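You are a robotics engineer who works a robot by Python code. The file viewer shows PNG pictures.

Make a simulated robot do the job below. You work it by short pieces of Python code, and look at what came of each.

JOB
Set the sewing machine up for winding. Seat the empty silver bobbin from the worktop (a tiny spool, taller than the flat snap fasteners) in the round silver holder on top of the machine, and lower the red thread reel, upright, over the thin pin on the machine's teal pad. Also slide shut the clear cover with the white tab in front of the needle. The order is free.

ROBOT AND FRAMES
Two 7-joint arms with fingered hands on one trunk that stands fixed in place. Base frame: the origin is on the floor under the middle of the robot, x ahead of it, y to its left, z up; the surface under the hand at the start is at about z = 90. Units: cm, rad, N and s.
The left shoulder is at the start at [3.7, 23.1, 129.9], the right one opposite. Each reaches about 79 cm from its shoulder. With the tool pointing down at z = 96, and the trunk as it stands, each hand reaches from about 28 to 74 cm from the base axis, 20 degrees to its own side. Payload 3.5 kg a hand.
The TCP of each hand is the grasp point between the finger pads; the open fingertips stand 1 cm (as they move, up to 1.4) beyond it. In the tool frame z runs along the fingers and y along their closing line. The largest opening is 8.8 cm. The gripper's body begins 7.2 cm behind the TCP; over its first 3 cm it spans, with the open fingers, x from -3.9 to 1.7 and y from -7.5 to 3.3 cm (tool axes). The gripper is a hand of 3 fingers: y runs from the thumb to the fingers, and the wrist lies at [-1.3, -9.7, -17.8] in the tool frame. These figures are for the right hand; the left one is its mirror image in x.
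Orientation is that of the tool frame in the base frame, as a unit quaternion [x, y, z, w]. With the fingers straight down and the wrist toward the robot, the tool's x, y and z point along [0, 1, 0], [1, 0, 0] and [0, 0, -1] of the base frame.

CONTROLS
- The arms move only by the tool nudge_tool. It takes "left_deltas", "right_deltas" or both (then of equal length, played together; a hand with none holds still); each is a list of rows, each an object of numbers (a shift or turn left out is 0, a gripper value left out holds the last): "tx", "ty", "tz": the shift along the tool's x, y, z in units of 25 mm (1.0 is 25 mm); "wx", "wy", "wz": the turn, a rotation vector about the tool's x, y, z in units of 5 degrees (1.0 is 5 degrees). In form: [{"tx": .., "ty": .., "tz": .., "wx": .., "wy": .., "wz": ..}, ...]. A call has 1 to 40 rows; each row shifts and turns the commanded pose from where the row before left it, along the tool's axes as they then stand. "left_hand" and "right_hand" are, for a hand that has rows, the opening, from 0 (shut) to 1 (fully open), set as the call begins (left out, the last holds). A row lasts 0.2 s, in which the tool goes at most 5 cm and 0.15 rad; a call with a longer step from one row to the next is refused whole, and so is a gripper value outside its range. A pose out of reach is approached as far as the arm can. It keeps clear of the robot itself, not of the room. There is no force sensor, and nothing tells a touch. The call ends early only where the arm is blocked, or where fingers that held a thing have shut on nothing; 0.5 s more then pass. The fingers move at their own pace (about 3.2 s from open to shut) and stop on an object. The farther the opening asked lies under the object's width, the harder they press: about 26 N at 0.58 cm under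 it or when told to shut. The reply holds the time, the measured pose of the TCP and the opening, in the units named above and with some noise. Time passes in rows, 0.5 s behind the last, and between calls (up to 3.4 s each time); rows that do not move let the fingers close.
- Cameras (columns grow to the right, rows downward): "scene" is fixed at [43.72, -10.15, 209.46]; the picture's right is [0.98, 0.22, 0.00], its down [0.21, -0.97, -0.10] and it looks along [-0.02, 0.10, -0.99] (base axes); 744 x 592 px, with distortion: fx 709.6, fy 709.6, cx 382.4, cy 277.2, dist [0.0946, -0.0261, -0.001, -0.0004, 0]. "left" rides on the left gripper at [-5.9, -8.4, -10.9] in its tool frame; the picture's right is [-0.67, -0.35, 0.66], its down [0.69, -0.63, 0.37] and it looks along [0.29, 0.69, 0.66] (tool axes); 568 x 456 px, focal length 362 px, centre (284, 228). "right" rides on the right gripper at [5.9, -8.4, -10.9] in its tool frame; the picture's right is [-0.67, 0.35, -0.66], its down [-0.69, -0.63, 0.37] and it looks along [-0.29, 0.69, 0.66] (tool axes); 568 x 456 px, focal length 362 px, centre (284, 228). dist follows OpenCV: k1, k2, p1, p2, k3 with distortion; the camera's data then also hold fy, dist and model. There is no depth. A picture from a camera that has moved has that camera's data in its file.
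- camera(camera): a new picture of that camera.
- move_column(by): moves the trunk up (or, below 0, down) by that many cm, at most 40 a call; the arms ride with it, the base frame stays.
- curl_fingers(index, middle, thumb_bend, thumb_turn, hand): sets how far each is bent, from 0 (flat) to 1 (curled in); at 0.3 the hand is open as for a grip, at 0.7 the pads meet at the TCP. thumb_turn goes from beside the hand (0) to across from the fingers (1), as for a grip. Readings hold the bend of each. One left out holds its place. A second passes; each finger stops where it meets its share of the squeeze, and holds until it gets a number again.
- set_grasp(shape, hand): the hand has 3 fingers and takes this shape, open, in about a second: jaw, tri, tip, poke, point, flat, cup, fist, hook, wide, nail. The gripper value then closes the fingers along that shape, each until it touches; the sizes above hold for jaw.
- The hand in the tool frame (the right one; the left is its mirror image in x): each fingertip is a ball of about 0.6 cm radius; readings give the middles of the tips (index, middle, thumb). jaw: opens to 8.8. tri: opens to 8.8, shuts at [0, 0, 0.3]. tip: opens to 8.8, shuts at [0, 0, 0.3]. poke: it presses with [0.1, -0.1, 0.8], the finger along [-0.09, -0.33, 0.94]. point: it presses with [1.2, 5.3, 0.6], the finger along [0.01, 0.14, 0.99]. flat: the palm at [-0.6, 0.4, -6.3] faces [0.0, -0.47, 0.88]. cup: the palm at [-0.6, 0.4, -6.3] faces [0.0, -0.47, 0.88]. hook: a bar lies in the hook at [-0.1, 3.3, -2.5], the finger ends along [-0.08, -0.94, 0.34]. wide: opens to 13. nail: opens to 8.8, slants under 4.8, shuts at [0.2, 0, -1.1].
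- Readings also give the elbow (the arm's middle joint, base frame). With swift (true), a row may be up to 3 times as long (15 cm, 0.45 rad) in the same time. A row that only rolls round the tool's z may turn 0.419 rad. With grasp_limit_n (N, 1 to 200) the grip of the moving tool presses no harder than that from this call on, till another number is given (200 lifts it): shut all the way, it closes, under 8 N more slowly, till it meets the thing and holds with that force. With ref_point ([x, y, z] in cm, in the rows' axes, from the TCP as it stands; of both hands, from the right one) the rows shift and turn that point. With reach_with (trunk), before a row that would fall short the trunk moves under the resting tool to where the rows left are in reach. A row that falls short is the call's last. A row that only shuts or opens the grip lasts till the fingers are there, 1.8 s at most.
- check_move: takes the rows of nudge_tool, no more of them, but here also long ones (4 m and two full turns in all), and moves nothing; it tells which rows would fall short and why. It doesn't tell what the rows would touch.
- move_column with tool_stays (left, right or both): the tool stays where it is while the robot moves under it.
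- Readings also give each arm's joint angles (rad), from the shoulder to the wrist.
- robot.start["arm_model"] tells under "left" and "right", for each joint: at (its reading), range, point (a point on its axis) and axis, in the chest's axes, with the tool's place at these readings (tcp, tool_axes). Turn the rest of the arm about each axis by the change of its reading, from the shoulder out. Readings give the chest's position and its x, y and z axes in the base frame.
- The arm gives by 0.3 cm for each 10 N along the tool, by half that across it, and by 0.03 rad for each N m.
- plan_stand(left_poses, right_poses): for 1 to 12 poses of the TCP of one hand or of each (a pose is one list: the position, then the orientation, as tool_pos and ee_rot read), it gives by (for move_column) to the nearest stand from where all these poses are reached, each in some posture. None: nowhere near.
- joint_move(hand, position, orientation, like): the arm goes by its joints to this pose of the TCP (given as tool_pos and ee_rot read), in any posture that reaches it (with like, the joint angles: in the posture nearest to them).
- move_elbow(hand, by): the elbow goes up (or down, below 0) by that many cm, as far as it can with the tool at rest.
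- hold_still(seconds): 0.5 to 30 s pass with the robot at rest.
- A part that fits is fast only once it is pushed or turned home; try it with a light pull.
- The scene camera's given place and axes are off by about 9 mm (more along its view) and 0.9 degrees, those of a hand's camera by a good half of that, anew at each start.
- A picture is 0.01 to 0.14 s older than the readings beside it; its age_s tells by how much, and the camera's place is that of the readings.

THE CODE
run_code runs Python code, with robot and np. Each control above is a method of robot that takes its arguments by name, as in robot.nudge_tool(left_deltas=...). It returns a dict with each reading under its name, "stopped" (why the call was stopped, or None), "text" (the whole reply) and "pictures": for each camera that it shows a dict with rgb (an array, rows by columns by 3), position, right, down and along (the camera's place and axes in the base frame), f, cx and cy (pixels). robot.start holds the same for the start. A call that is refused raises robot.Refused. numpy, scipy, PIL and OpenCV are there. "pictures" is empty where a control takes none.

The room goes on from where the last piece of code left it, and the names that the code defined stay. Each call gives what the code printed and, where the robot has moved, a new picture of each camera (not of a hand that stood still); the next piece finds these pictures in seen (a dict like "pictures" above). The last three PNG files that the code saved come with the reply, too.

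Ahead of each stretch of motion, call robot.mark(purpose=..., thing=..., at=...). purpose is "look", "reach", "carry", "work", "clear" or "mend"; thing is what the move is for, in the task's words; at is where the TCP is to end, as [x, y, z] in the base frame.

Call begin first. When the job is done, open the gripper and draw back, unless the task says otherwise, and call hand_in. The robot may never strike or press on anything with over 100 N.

Request:
begin()

```text
The code runs in /workdir/runs/start0.
time: 0.0
left_tool_pos: [39.96, 18.14, 146.65]
left_ee_rot: [0.707, 0.707, -0.001, 0.001]
left_finger_gap: 8.73
left_shape: jaw
left_bend: [0.3, 0.3, 0.3, 0.97]
left_fingertips: [[-0.54, 4.92, 0.21], [0.92, 4.96, 0.32], [0.06, -5.05, 0.08]]
left_joint angles: [2.238, 1.241, -1.183, 1.676, 2.545, -2.21, 1.756]
left_elbow: [19.39, 41.15, 148.54]
right_tool_pos: [29.24, -18.03, 139.87]
right_ee_rot: [0.707, 0.707, 0.0, -0.001]
right_finger_gap: 8.75
right_shape: jaw
right_bend: [0.3, 0.3, 0.3, 0.97]
right_fingertips: [[0.46, 4.94, 0.21], [-0.9, 4.96, 0.27], [-0.03, -4.93, 0.11]]
right_joint angles: [2.218, 1.454, -1.056, 2.185, -1.962, 2.182, -2.606]
right_elbow: [14.95, -45.52, 146.89]
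trunk travel left (down, up): [-34.4, 11.0]
chest position: [-1.69, 0.01, 126.97]
chest axes: [[0.9994, -0.0004, -0.0354], [0.0004, 1.0, 0.0001], [0.0354, -0.0001, 0.9994]]
at 0 s; pictures: scene, right, left
```

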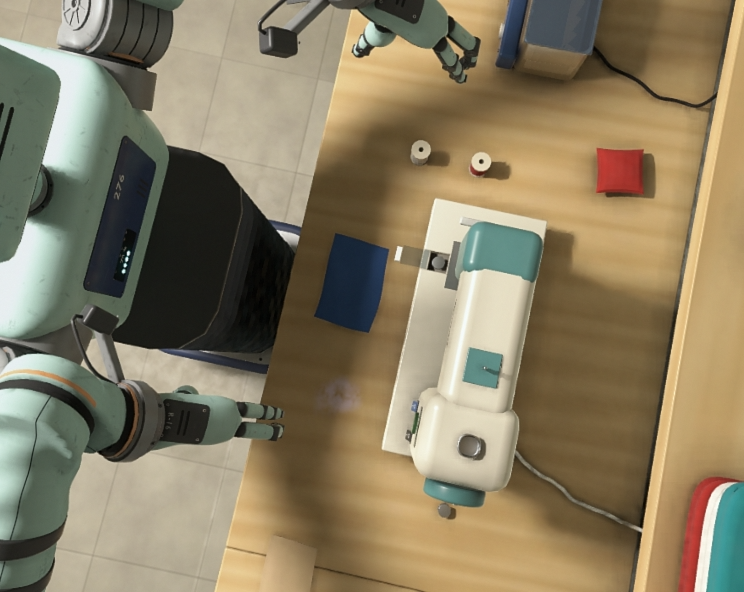

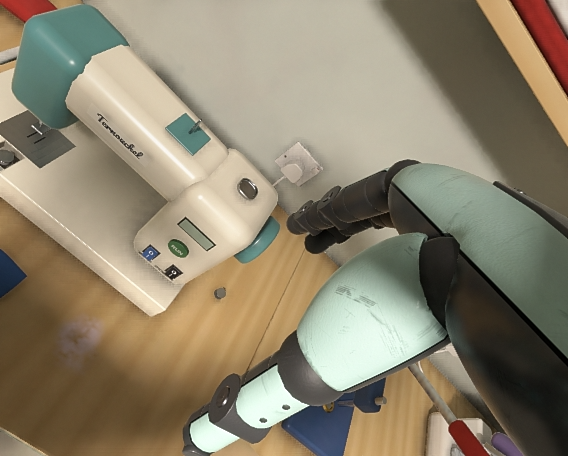

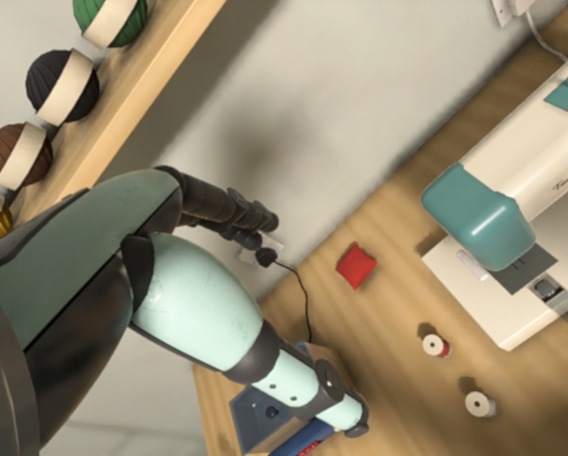

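```python
import numpy as np, cv2
from PIL import Image
S=robot.start
print(S.keys())
for k,v in S['pictures'].items():
    print(k,{a:(b if a!='rgb' else b.shape) for a,b in v.items()})
print(S['arm_model'])
def crop(p,box,scale,name):
    im=Image.fromarray(p['rgb'] if isinstance(p,dict) else p).crop(box)
    im=im.resize((int(im.width*scale),int(im.height*scale)),Image.BICUBIC); im.save(name)
sc=S['pictures']['scene']
crop(sc,(380,120,560,320),5,'a.png')
crop(sc,(380,330,560,530),5,'b.png')
crop(S['pictures']['right'],(0,60,320,330),3.5,'c.png')
```

```text
dict_keys(['stopped', 'text', 'time', 'left_tool_pos', 'left_ee_rot', 'left_finger_gap', 'left_shape', 'left_bend', 'left_fingertips', 'left_joint angles', 'left_elbow', 'right_tool_pos', 'right_ee_rot', 'right_finger_gap', 'right_shape', 'right_bend', 'right_fingertips', 'right_joint angles', 'right_elbow', 'trunk travel left (down, up)', 'chest position', 'chest axes', 'pictures', 'arm_model'])
scene {'position': array([ 43.72, -10.15, 209.46]), 'right': array([0.9765, 0.2153, 0.    ]), 'down': array([ 0.2142, -0.9714, -0.1023]), 'along': array([-0.022 ,  0.0999, -0.9948]), 'f': 709.6, 'cx': 382.4, 'cy': 277.2, 'fy': 709.6, 'dist': array([ 0.0946, -0.0261, -0.001 , -0.0004,  0.    ]), 'model': 'radial', 'age_s': 0.123, 'rgb': (592, 744, 3)}
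right {'position': array([ 20.92, -12.2 , 150.78]), 'right': array([ 0.3486, -0.6717,  0.6536]), 'down': array([-0.6306, -0.6841, -0.3666]), 'along': array([ 0.6935, -0.2844, -0.662 ]), 'f': 362.0, 'cx': 284.0, 'cy': 228.0, 'age_s': 0.12, 'rgb': (456, 568, 3)}
left {'position': array([ 31.68,  12.31, 157.52]), 'right': array([-0.3486, -0.6711, -0.6544]), 'down': array([-0.6297,  0.6848, -0.3669]), 'along': array([ 0.6942,  0.2842, -0.6613]), 'f': 362.0, 'cx': 284.0, 'cy': 228.0, 'age_s': 0.136, 'rgb': (456, 568, 3)}
{'left': {'at': [2.23716, 1.24163, -1.18246, 1.67499, 2.54521, -2.20994, 1.75632], 'range': [[-1.15192, 2.96706], [-0.40143, 2.56563], [-2.56563, 2.56563], [0.03491, 2.51327], [-2.86234, 2.86234], [-2.86234, 2.86234], [-3.00197, 3.00197]], 'point': [[3.8, 17.32, 0.11], [5.36, 23.1, 3.19], [9.54, 29.11, 8.5], [20.29, 40.98, 22.5], [24.5, 35.25, 28.95], [30.4, 19.51, 38.7], [33.86, 19.5, 34.43]], 'axis': [[0.0004, -0.9554, -0.2954], [-0.6192, -0.2322, 0.7501], [-0.4617, -0.665, -0.587], [0.8136, -0.0538, -0.5789], [-0.3034, 0.8101, -0.5017], [-0.9759, 0.1597, -0.1488], [-0.6307, 0.0011, 0.7761]], 'slides': [False, False, False, False, False, False, False], 'tcp': [40.73, 18.21, 21.29], 'tool_axes': [[0.0002, 1.0, -0.0013], [0.9993, -0.0001, 0.0366], [0.0366, -0.0013, -0.9993]]}, 'right': {'at': [2.21884, 1.45334, -1.05662, 2.18428, -1.96245, 2.18184, -2.60525], 'range': [[-1.15192, 2.96706], [-0.40143, 2.56563], [-2.56563, 2.56563], [0.03491, 2.51327], [-2.86234, 2.86234], [-2.86234, 2.86234], [-3.00197, 3.00197]], 'point': [[3.8, -17.29, 0.12], [5.39, -23.08, 3.17], [8.3, -30.32, 7.73], [16.07, -45.48, 20.47], [18.21, -37.71, 25.68], [19.95, -19.29, 31.63], [23.41, -19.28, 27.35]], 'axis': [[-0.0005, -0.9553, 0.2956], [0.6048, -0.2357, -0.7607], [0.3225, -0.8009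, 0.5046], [-0.8847, -0.0655, 0.4616], [0.0895, 0.9478, 0.306], [-0.029, 0.7455, -0.6659], [0.6297, 0.0015, -0.7769]], 'slides': [False, False, False, False, False, False, False], 'tcp': [30.26, -17.98, 14.2], 'tool_axes': [[-0.0003, 1.0, 0.0017], [0.9994, 0.0002, 0.0353], [0.0353, 0.0017, -0.9994]]}}
at 0 s; pictures: a.png, b.png, c.png
```

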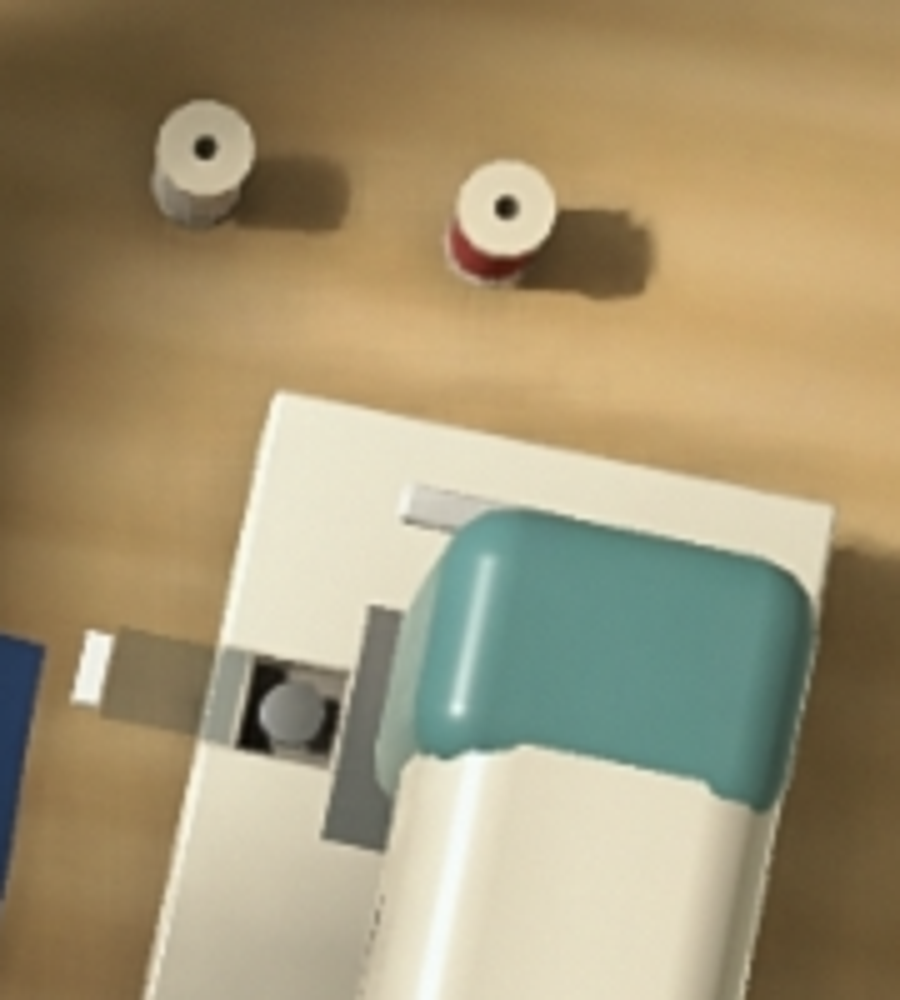

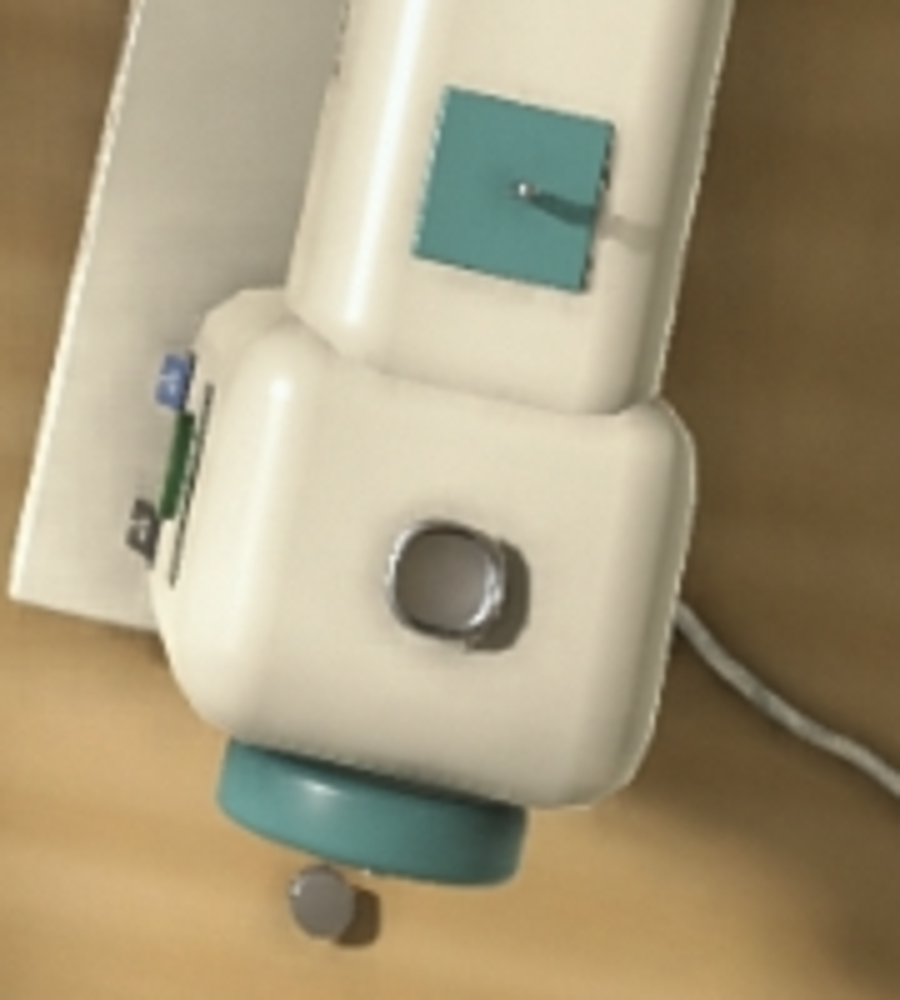

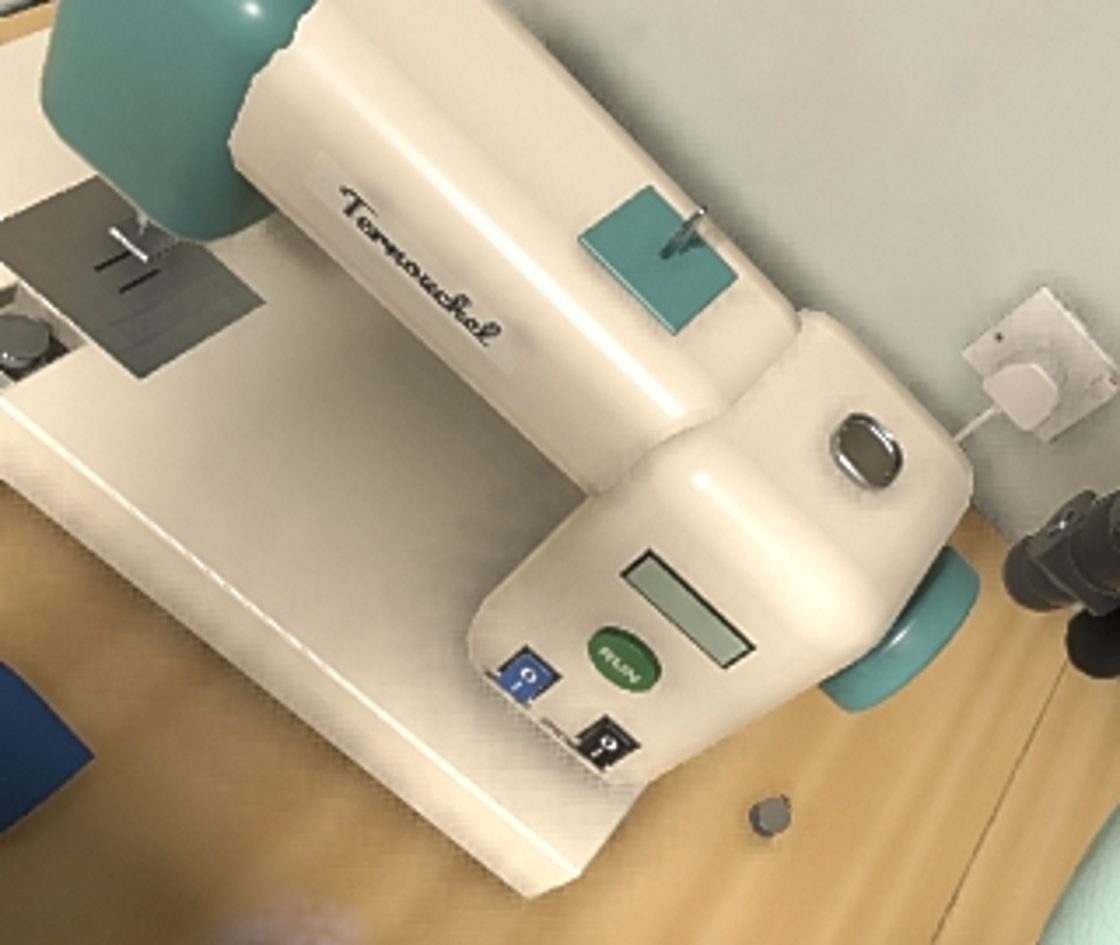

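```python
from scipy.spatial.transform import Rotation as Rot
def avg(cam,n=8):
    ps=[robot.camera(camera=cam)['pictures'][cam] for _ in range(n)]
    p=dict(ps[-1]); p['rgb']=np.mean([q['rgb'].astype(float) for q in ps],0).round().astype(np.uint8)
    for k in ['position','right','down','along']: p[k]=np.mean([q[k] for q in ps],0)
    return p
P0={c:avg(c) for c in ['scene','right','left']}
def ray(p,u,v):
    if 'dist' in p:
        K=np.array([[p['f'],0,p['cx']],[0,p['fy'],p['cy']],[0,0,1]])
        x,y=cv2.undistortPoints(np.array([[[u,v]]],float),K,np.array(p['dist'],float))[0,0]
    else: x,y=(u-p['cx'])/p['f'],(v-p['cy'])/p['f']
    d=x*p['right']+y*p['down']+p['along']; return p['position'],d/np.linalg.norm(d)
def proj(p,X):
    X=np.array(X,float)-p['position']; x=X@p['right']/(X@p['along']); y=X@p['down']/(X@p['along'])
    if 'dist' in p:
        k1,k2,p1,p2,k3=p['dist']; r2=x*x+y*y; f=1+k1*r2+k2*r2*r2+k3*r2**3
        x,y=x*f+2*p1*x*y+p2*(r2+2*x*x), y*f+p1*(r2+2*y*y)+2*p2*x*y
    return np.array([p['cx']+p['f']*x,p['cy']+p['f']*y])
def onz(p,u,v,z):
    o,d=ray(p,u,v); return o+d*(z-o[2])/d[2]
def tri(*obs):
    A=np.zeros((3,3));b=np.zeros(3);rs=[]
    for p,u,v in obs:
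        o,d=ray(p,u,v);M=np.eye(3)-np.outer(d,d);A+=M;b+=M@o;rs.append((o,M))
    X=np.linalg.solve(A,b); return X,[round(float(np.linalg.norm(M@(X-o))),2) for o,M in rs]
from PIL import ImageDraw
def zoom(p,box,scale,name,step=10,pts=None):
    im=Image.fromarray(p['rgb'] if isinstance(p,dict) else p).crop(box)
    im=im.resize((int(im.width*scale),int(im.height*scale)),Image.BICUBIC); d=ImageDraw.Draw(im)
    for u in range((box[0]//step+1)*step,box[2],step):
        x=(u-box[0]+.5)*scale; d.line([(x,0),(x,8)],fill=(0,0,255)); d.text((x-8,9),str(u),fill=(0,0,255))
        for v in range((box[1]//step+1)*step,box[3],step):
            y=(v-box[1]+.5)*scale; d.ellipse([x-1,y-1,x+1,y+1],fill=(0,0,255))
    for v in range((box[1]//step+1)*step,box[3],step):
        y=(v-box[1]+.5)*scale; d.line([(0,y),(8,y)],fill=(0,0,255)); d.text((9,y-5),str(v),fill=(0,0,255))
    if pts is not None:
        for u,v in pts:
            x=(u-box[0]+.5)*scale;y=(v-box[1]+.5)*scale; d.ellipse([x-2,y-2,x+2,y+2],fill=(255,0,255))
    im.save(name)
zoom(P0['scene'],(420,420,500,530),10,'a.png')
zoom(P0['right'],(150,100,290,310),5,'b.png')
zoom(P0['left'],(400,230,568,430),5,'c.png')
```

```text
at 0 s; pictures: a.png, b.png, c.png
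```

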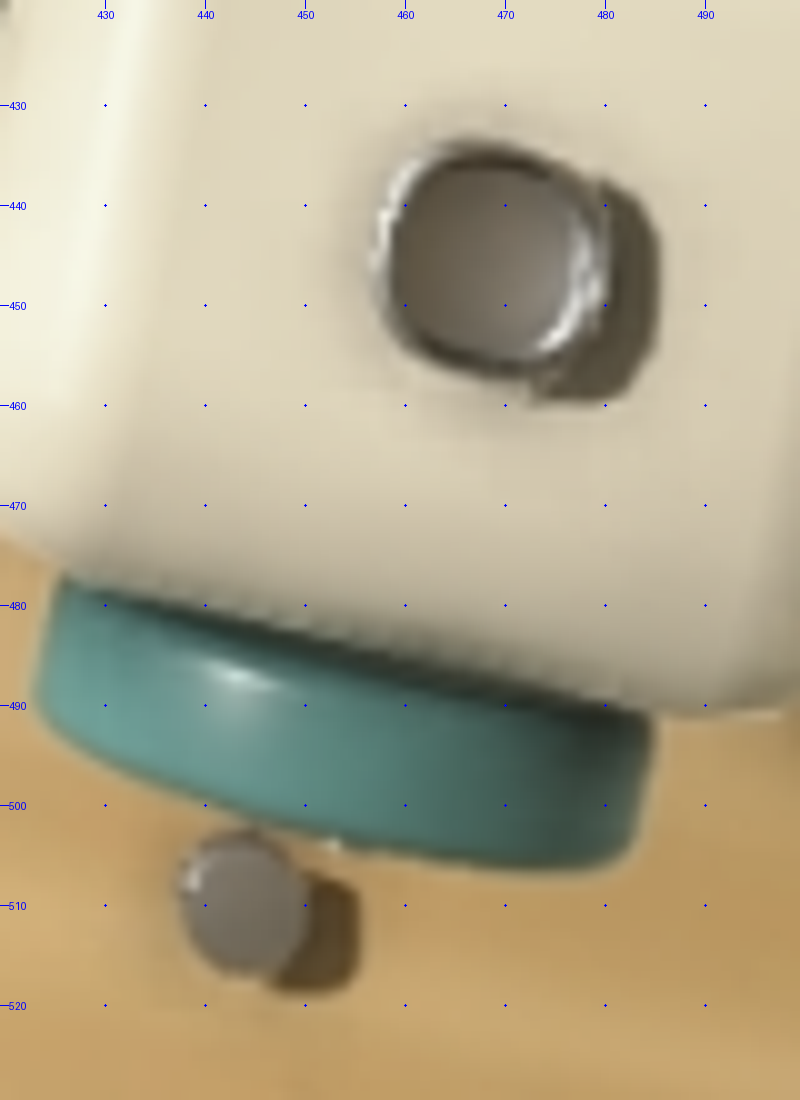

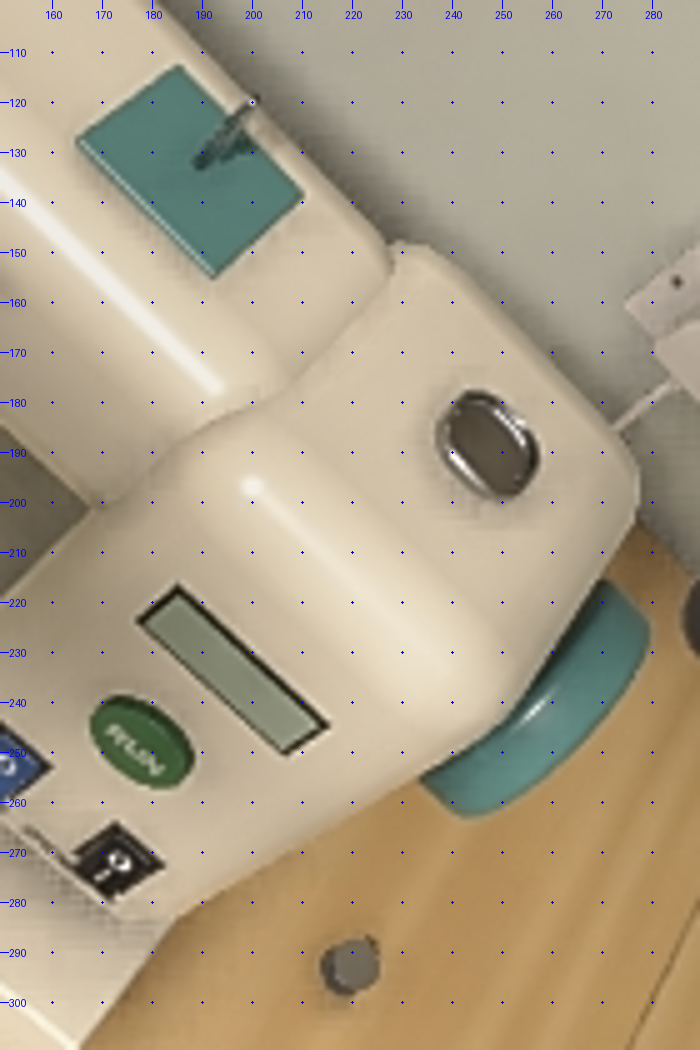

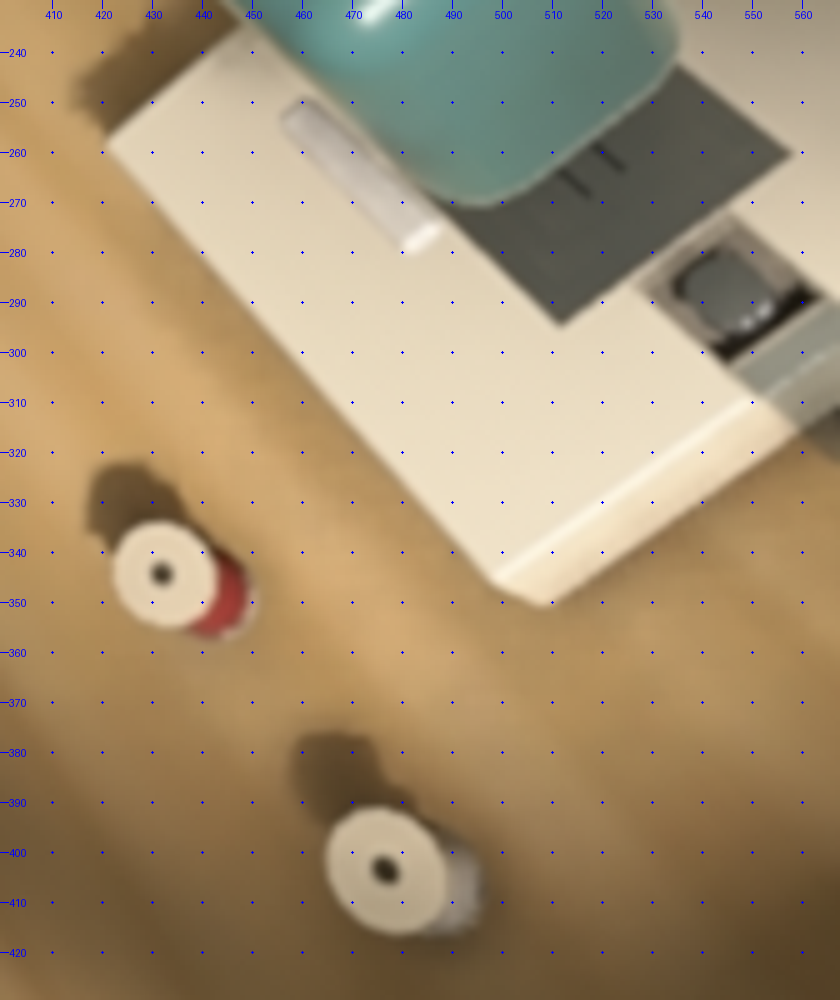

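```python
zoom(P0['scene'],(385,130,505,300),7,'a.png')
zoom(P0['scene'],(450,335,520,400),12,'b.png')
zoom(P0['right'],(0,90,110,200),8,'c.png')
s,r,l=P0['scene'],P0['right'],P0['left']
print('bobbin top',tri((s,443.9,510.4),(r,220.3,292.3)))
print('holder',tri((s,468.2,445.5),(r,247.2,188)))
print('red',tri((s,480.8,161),(l,431.9,344.3)))
print('grey',tri((s,420.6,149),(l,476.7,403.6)))
print('corner',tri((s,435,198),(l,498,346)))
print('corner',tri((s,546,221),(l,421,258)))
print('pin tip',tri((s,484.3,367.5),(r,200.3,119.5)))
```

```text
bobbin top (array([ 59.15817004, -33.35690367,  88.87004617]), [0.01, 0.01])
holder (array([ 57.03208506, -19.36872124, 116.6391843 ]), [0.19, 0.19])
red (array([53.48046059, 25.83502477, 91.01407488]), [1.11, 1.11])
grey (array([43.0994337 , 26.43374182, 88.18633106]), [1.06, 1.06])
corner (array([47.42430978, 17.85834334, 90.26278347]), [0.97, 0.97])
corner (array([65.82203343, 17.28798881, 93.7367564 ]), [1.0, 1.0])
pin tip (array([ 56.63000864,  -9.15289611, 119.49523512]), [0.33, 0.33])
at 0 s; pictures: a.png, b.png, c.png
```

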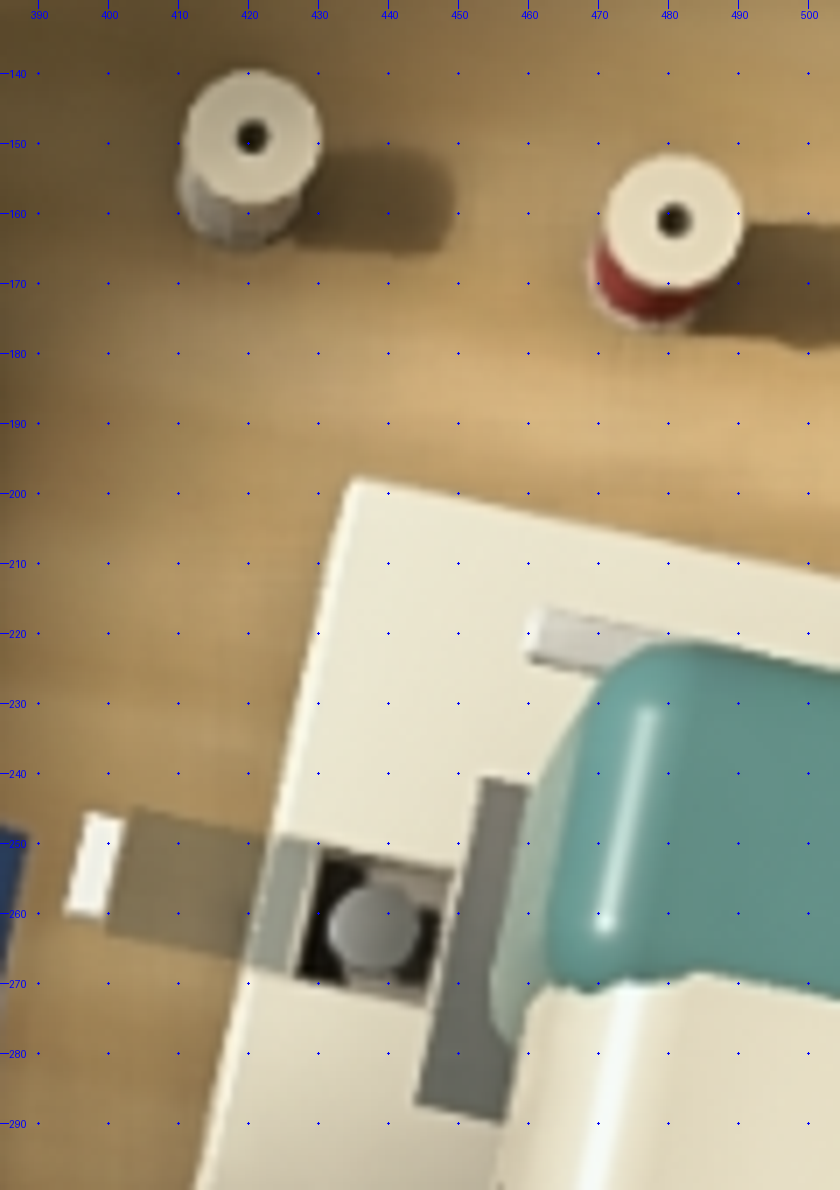

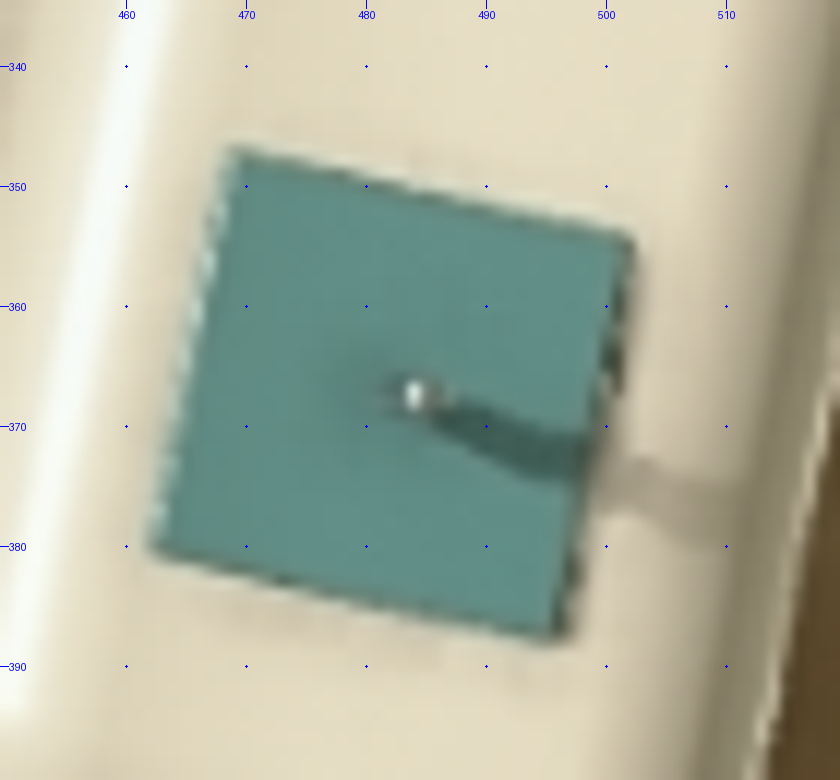

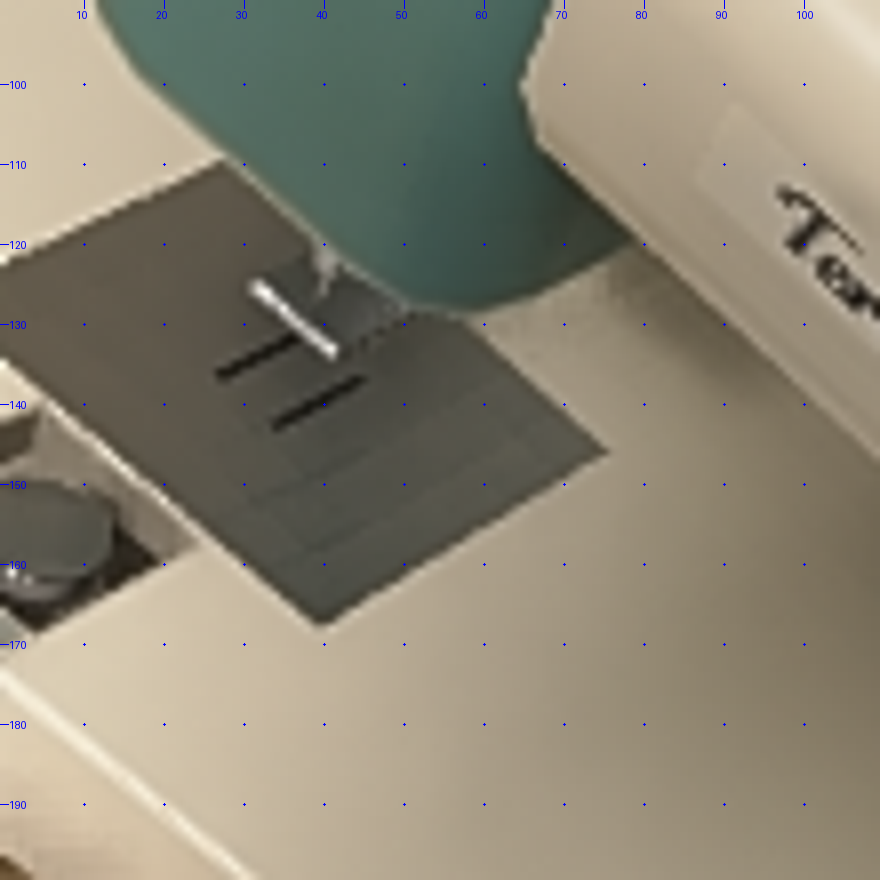

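```python
def tips(R_,h):
    Rm=Rot.from_quat(R_[h+'_ee_rot']).as_matrix(); return np.array(R_[h+'_tool_pos'])+np.array(R_[h+'_fingertips'])@Rm.T
tl,tr=tips(S,'left'),tips(S,'right')
def side(names,out):
    ims=[Image.open(n) for n in names]; W=sum(i.width for i in ims);H=max(i.height for i in ims)
    o=Image.new('RGB',(W,H));x=0
    for i in ims:o.paste(i,(x,0));x+=i.width
    o.save(out)
import os
zoom(s,(340,10,500,100),6,'/tmp/1.png',pts=[proj(s,t) for t in tl]); zoom(s,(220,380,300,460),6,'/tmp/2.png',pts=[proj(s,t) for t in tr]); side(['/tmp/1.png','/tmp/2.png'],'a.png')
zoom(r,(120,130,360,456),4,'b.png',step=20,pts=[proj(r,t) for t in tr])
zoom(l,(220,0,568,456),3,'c.png',step=20,pts=[proj(l,t) for t in tl])
print([proj(s,t) for t in tl],[proj(s,t) for t in tr],[proj(r,t) for t in tr],[proj(l,t) for t in tl],sep='\n')
```

```text
[array([460.24204853,  55.13157697]), array([463.89020164,  40.44394679]), array([354.99863317,  25.35234947])]
[array([269.43457713, 404.51095366]), array([266.39012544, 418.54602586]), array([167.63245033, 387.88707255])]
[array([303.15197824, 215.80736538]), array([319.88532289, 234.47089864]), array([217.4016716, 417.1455498])]
[array([265.86286377, 215.42232233]), array([248.40146211, 235.64863463]), array([351.71787584, 423.21915294])]
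at 0 s; pictures: a.png, b.png, c.png
```

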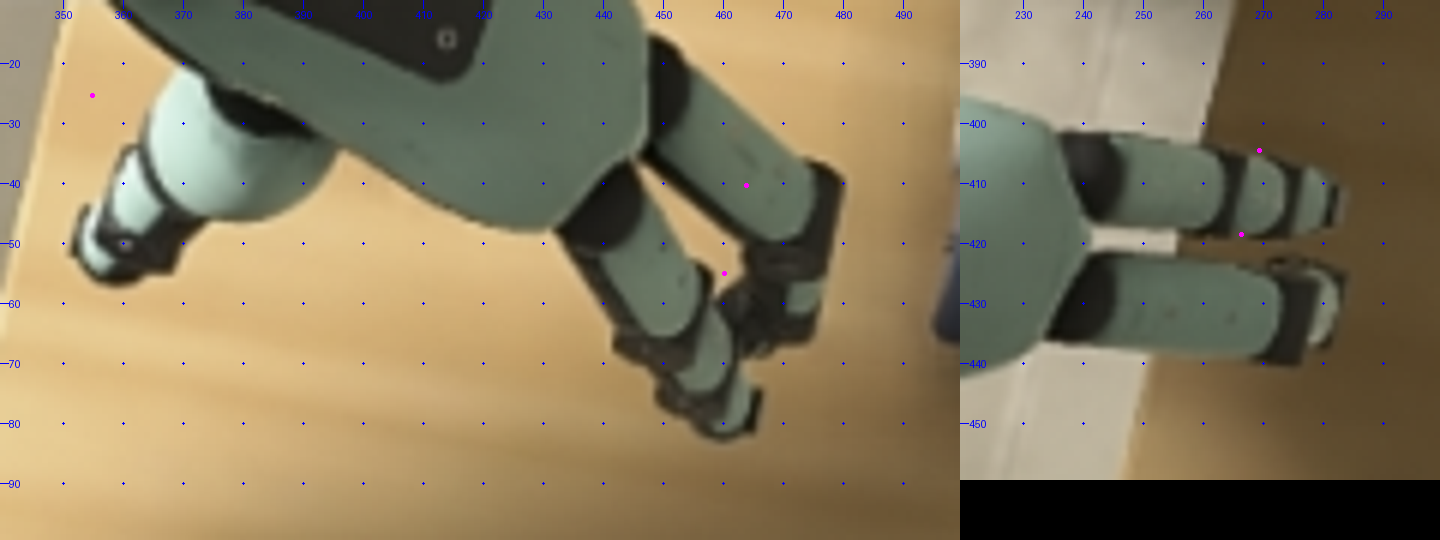

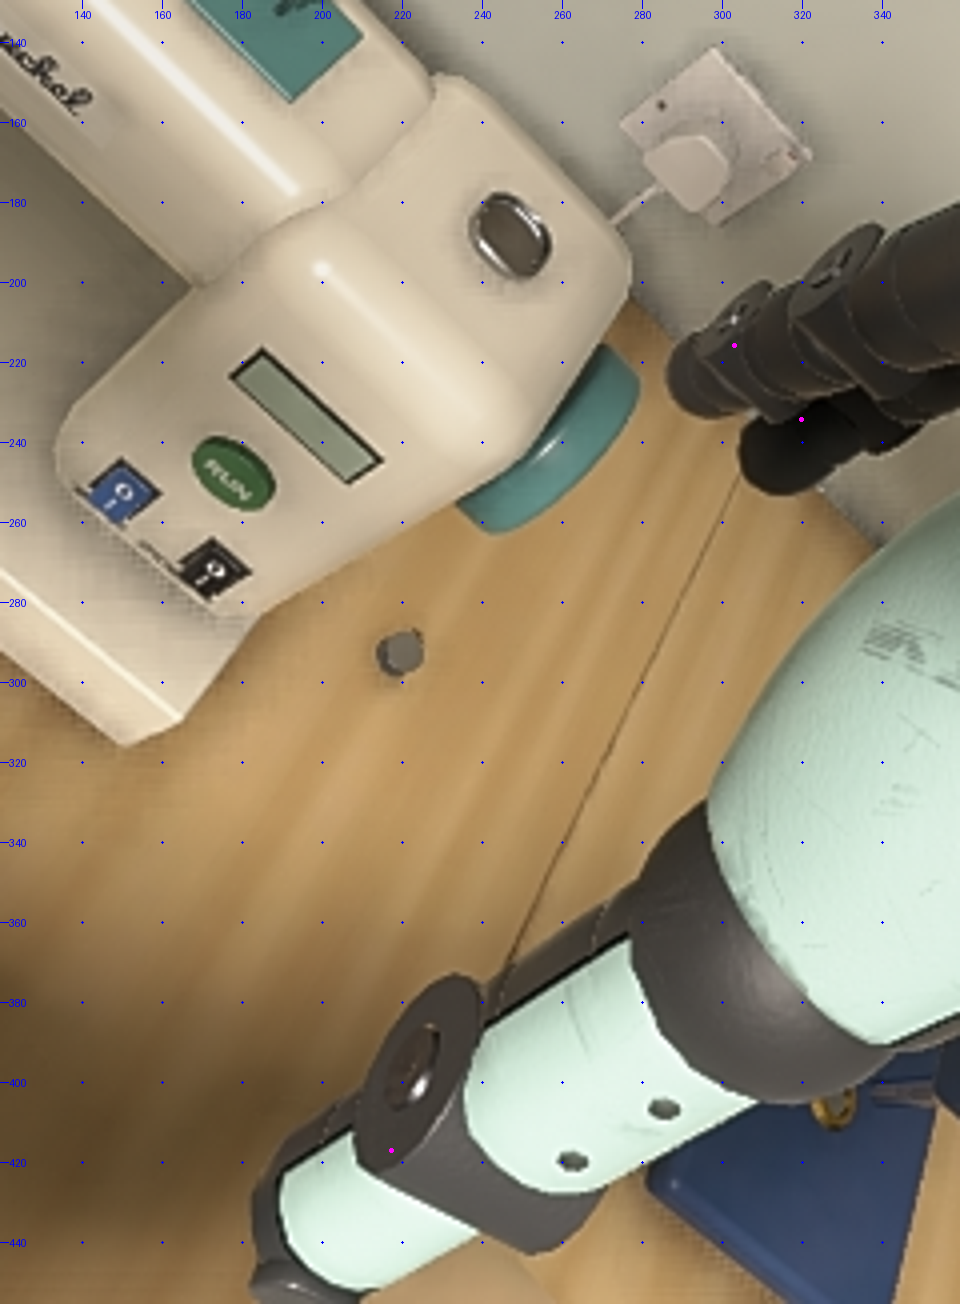

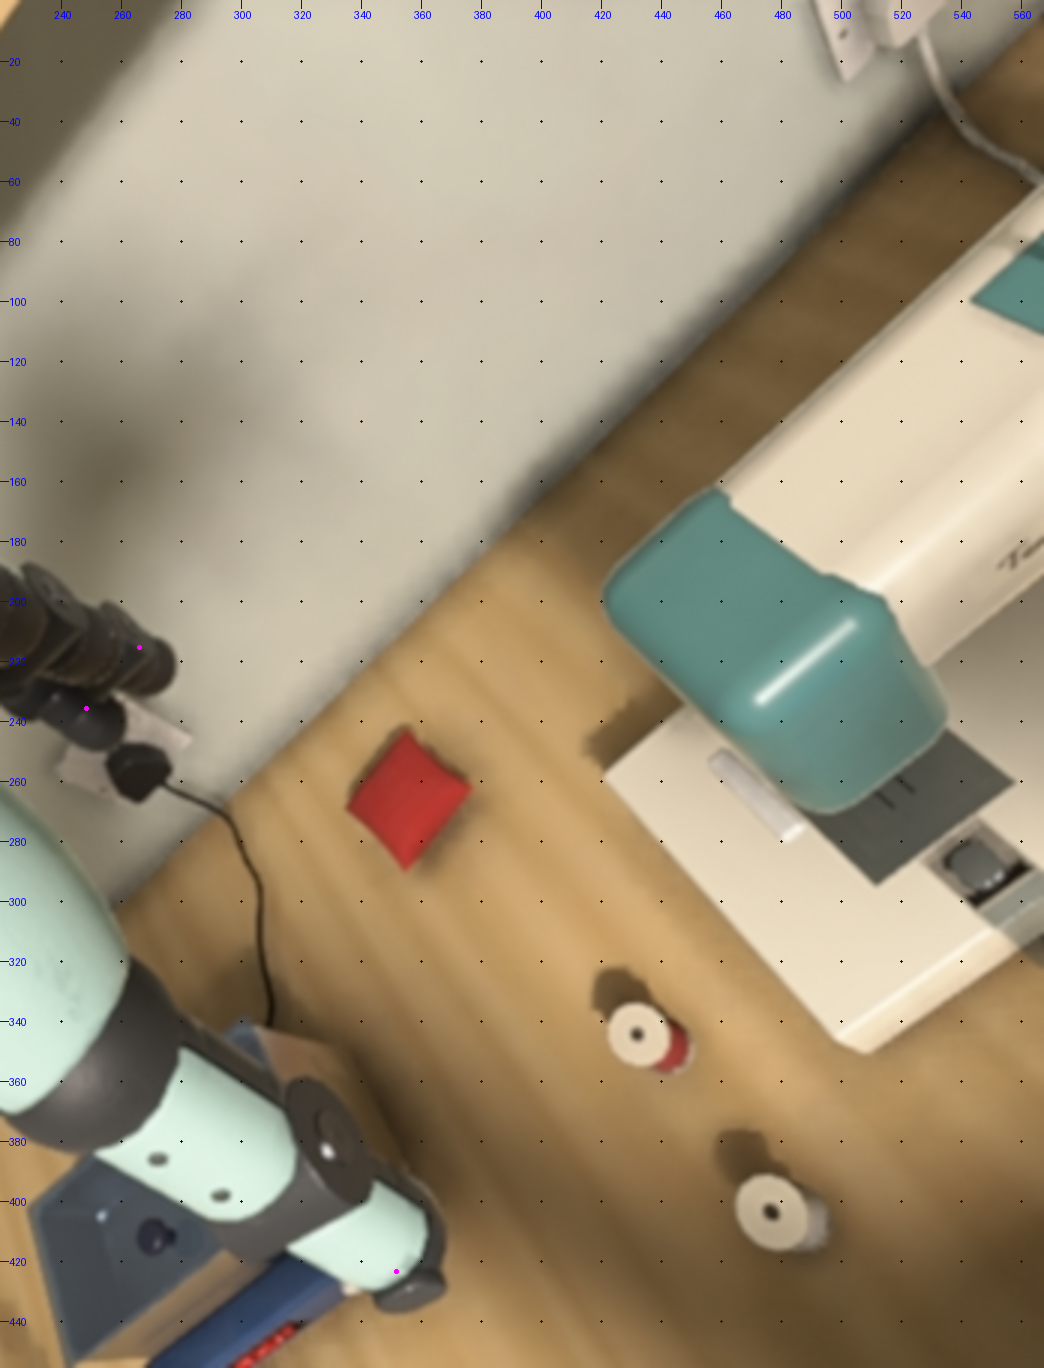

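```python
zoom(s,(370,425,430,465),8,'/tmp/1.png'); zoom(s,(525,200,565,240),8,'/tmp/2.png'); zoom(s,(585,135,655,205),8,'/tmp/3.png'); side(['/tmp/1.png','/tmp/2.png','/tmp/3.png'],'a.png')
zoom(r,(135,285,185,325),8,'/tmp/1.png'); zoom(r,(275,195,345,265),8,'/tmp/2.png'); zoom(r,(0,240,40,310),8,'/tmp/3.png'); side(['/tmp/1.png','/tmp/2.png','/tmp/3.png'],'b.png')
zoom(s,(305,225,395,340),6,'/tmp/1.png'); zoom(l,(225,195,295,265),8,'/tmp/2.png'); zoom(l,(528,70,568,120),8,'/tmp/3.png'); side(['/tmp/1.png','/tmp/2.png','/tmp/3.png'],'c.png')
```

```text
at 0 s; pictures: 2.png, 3.png, c.png
```

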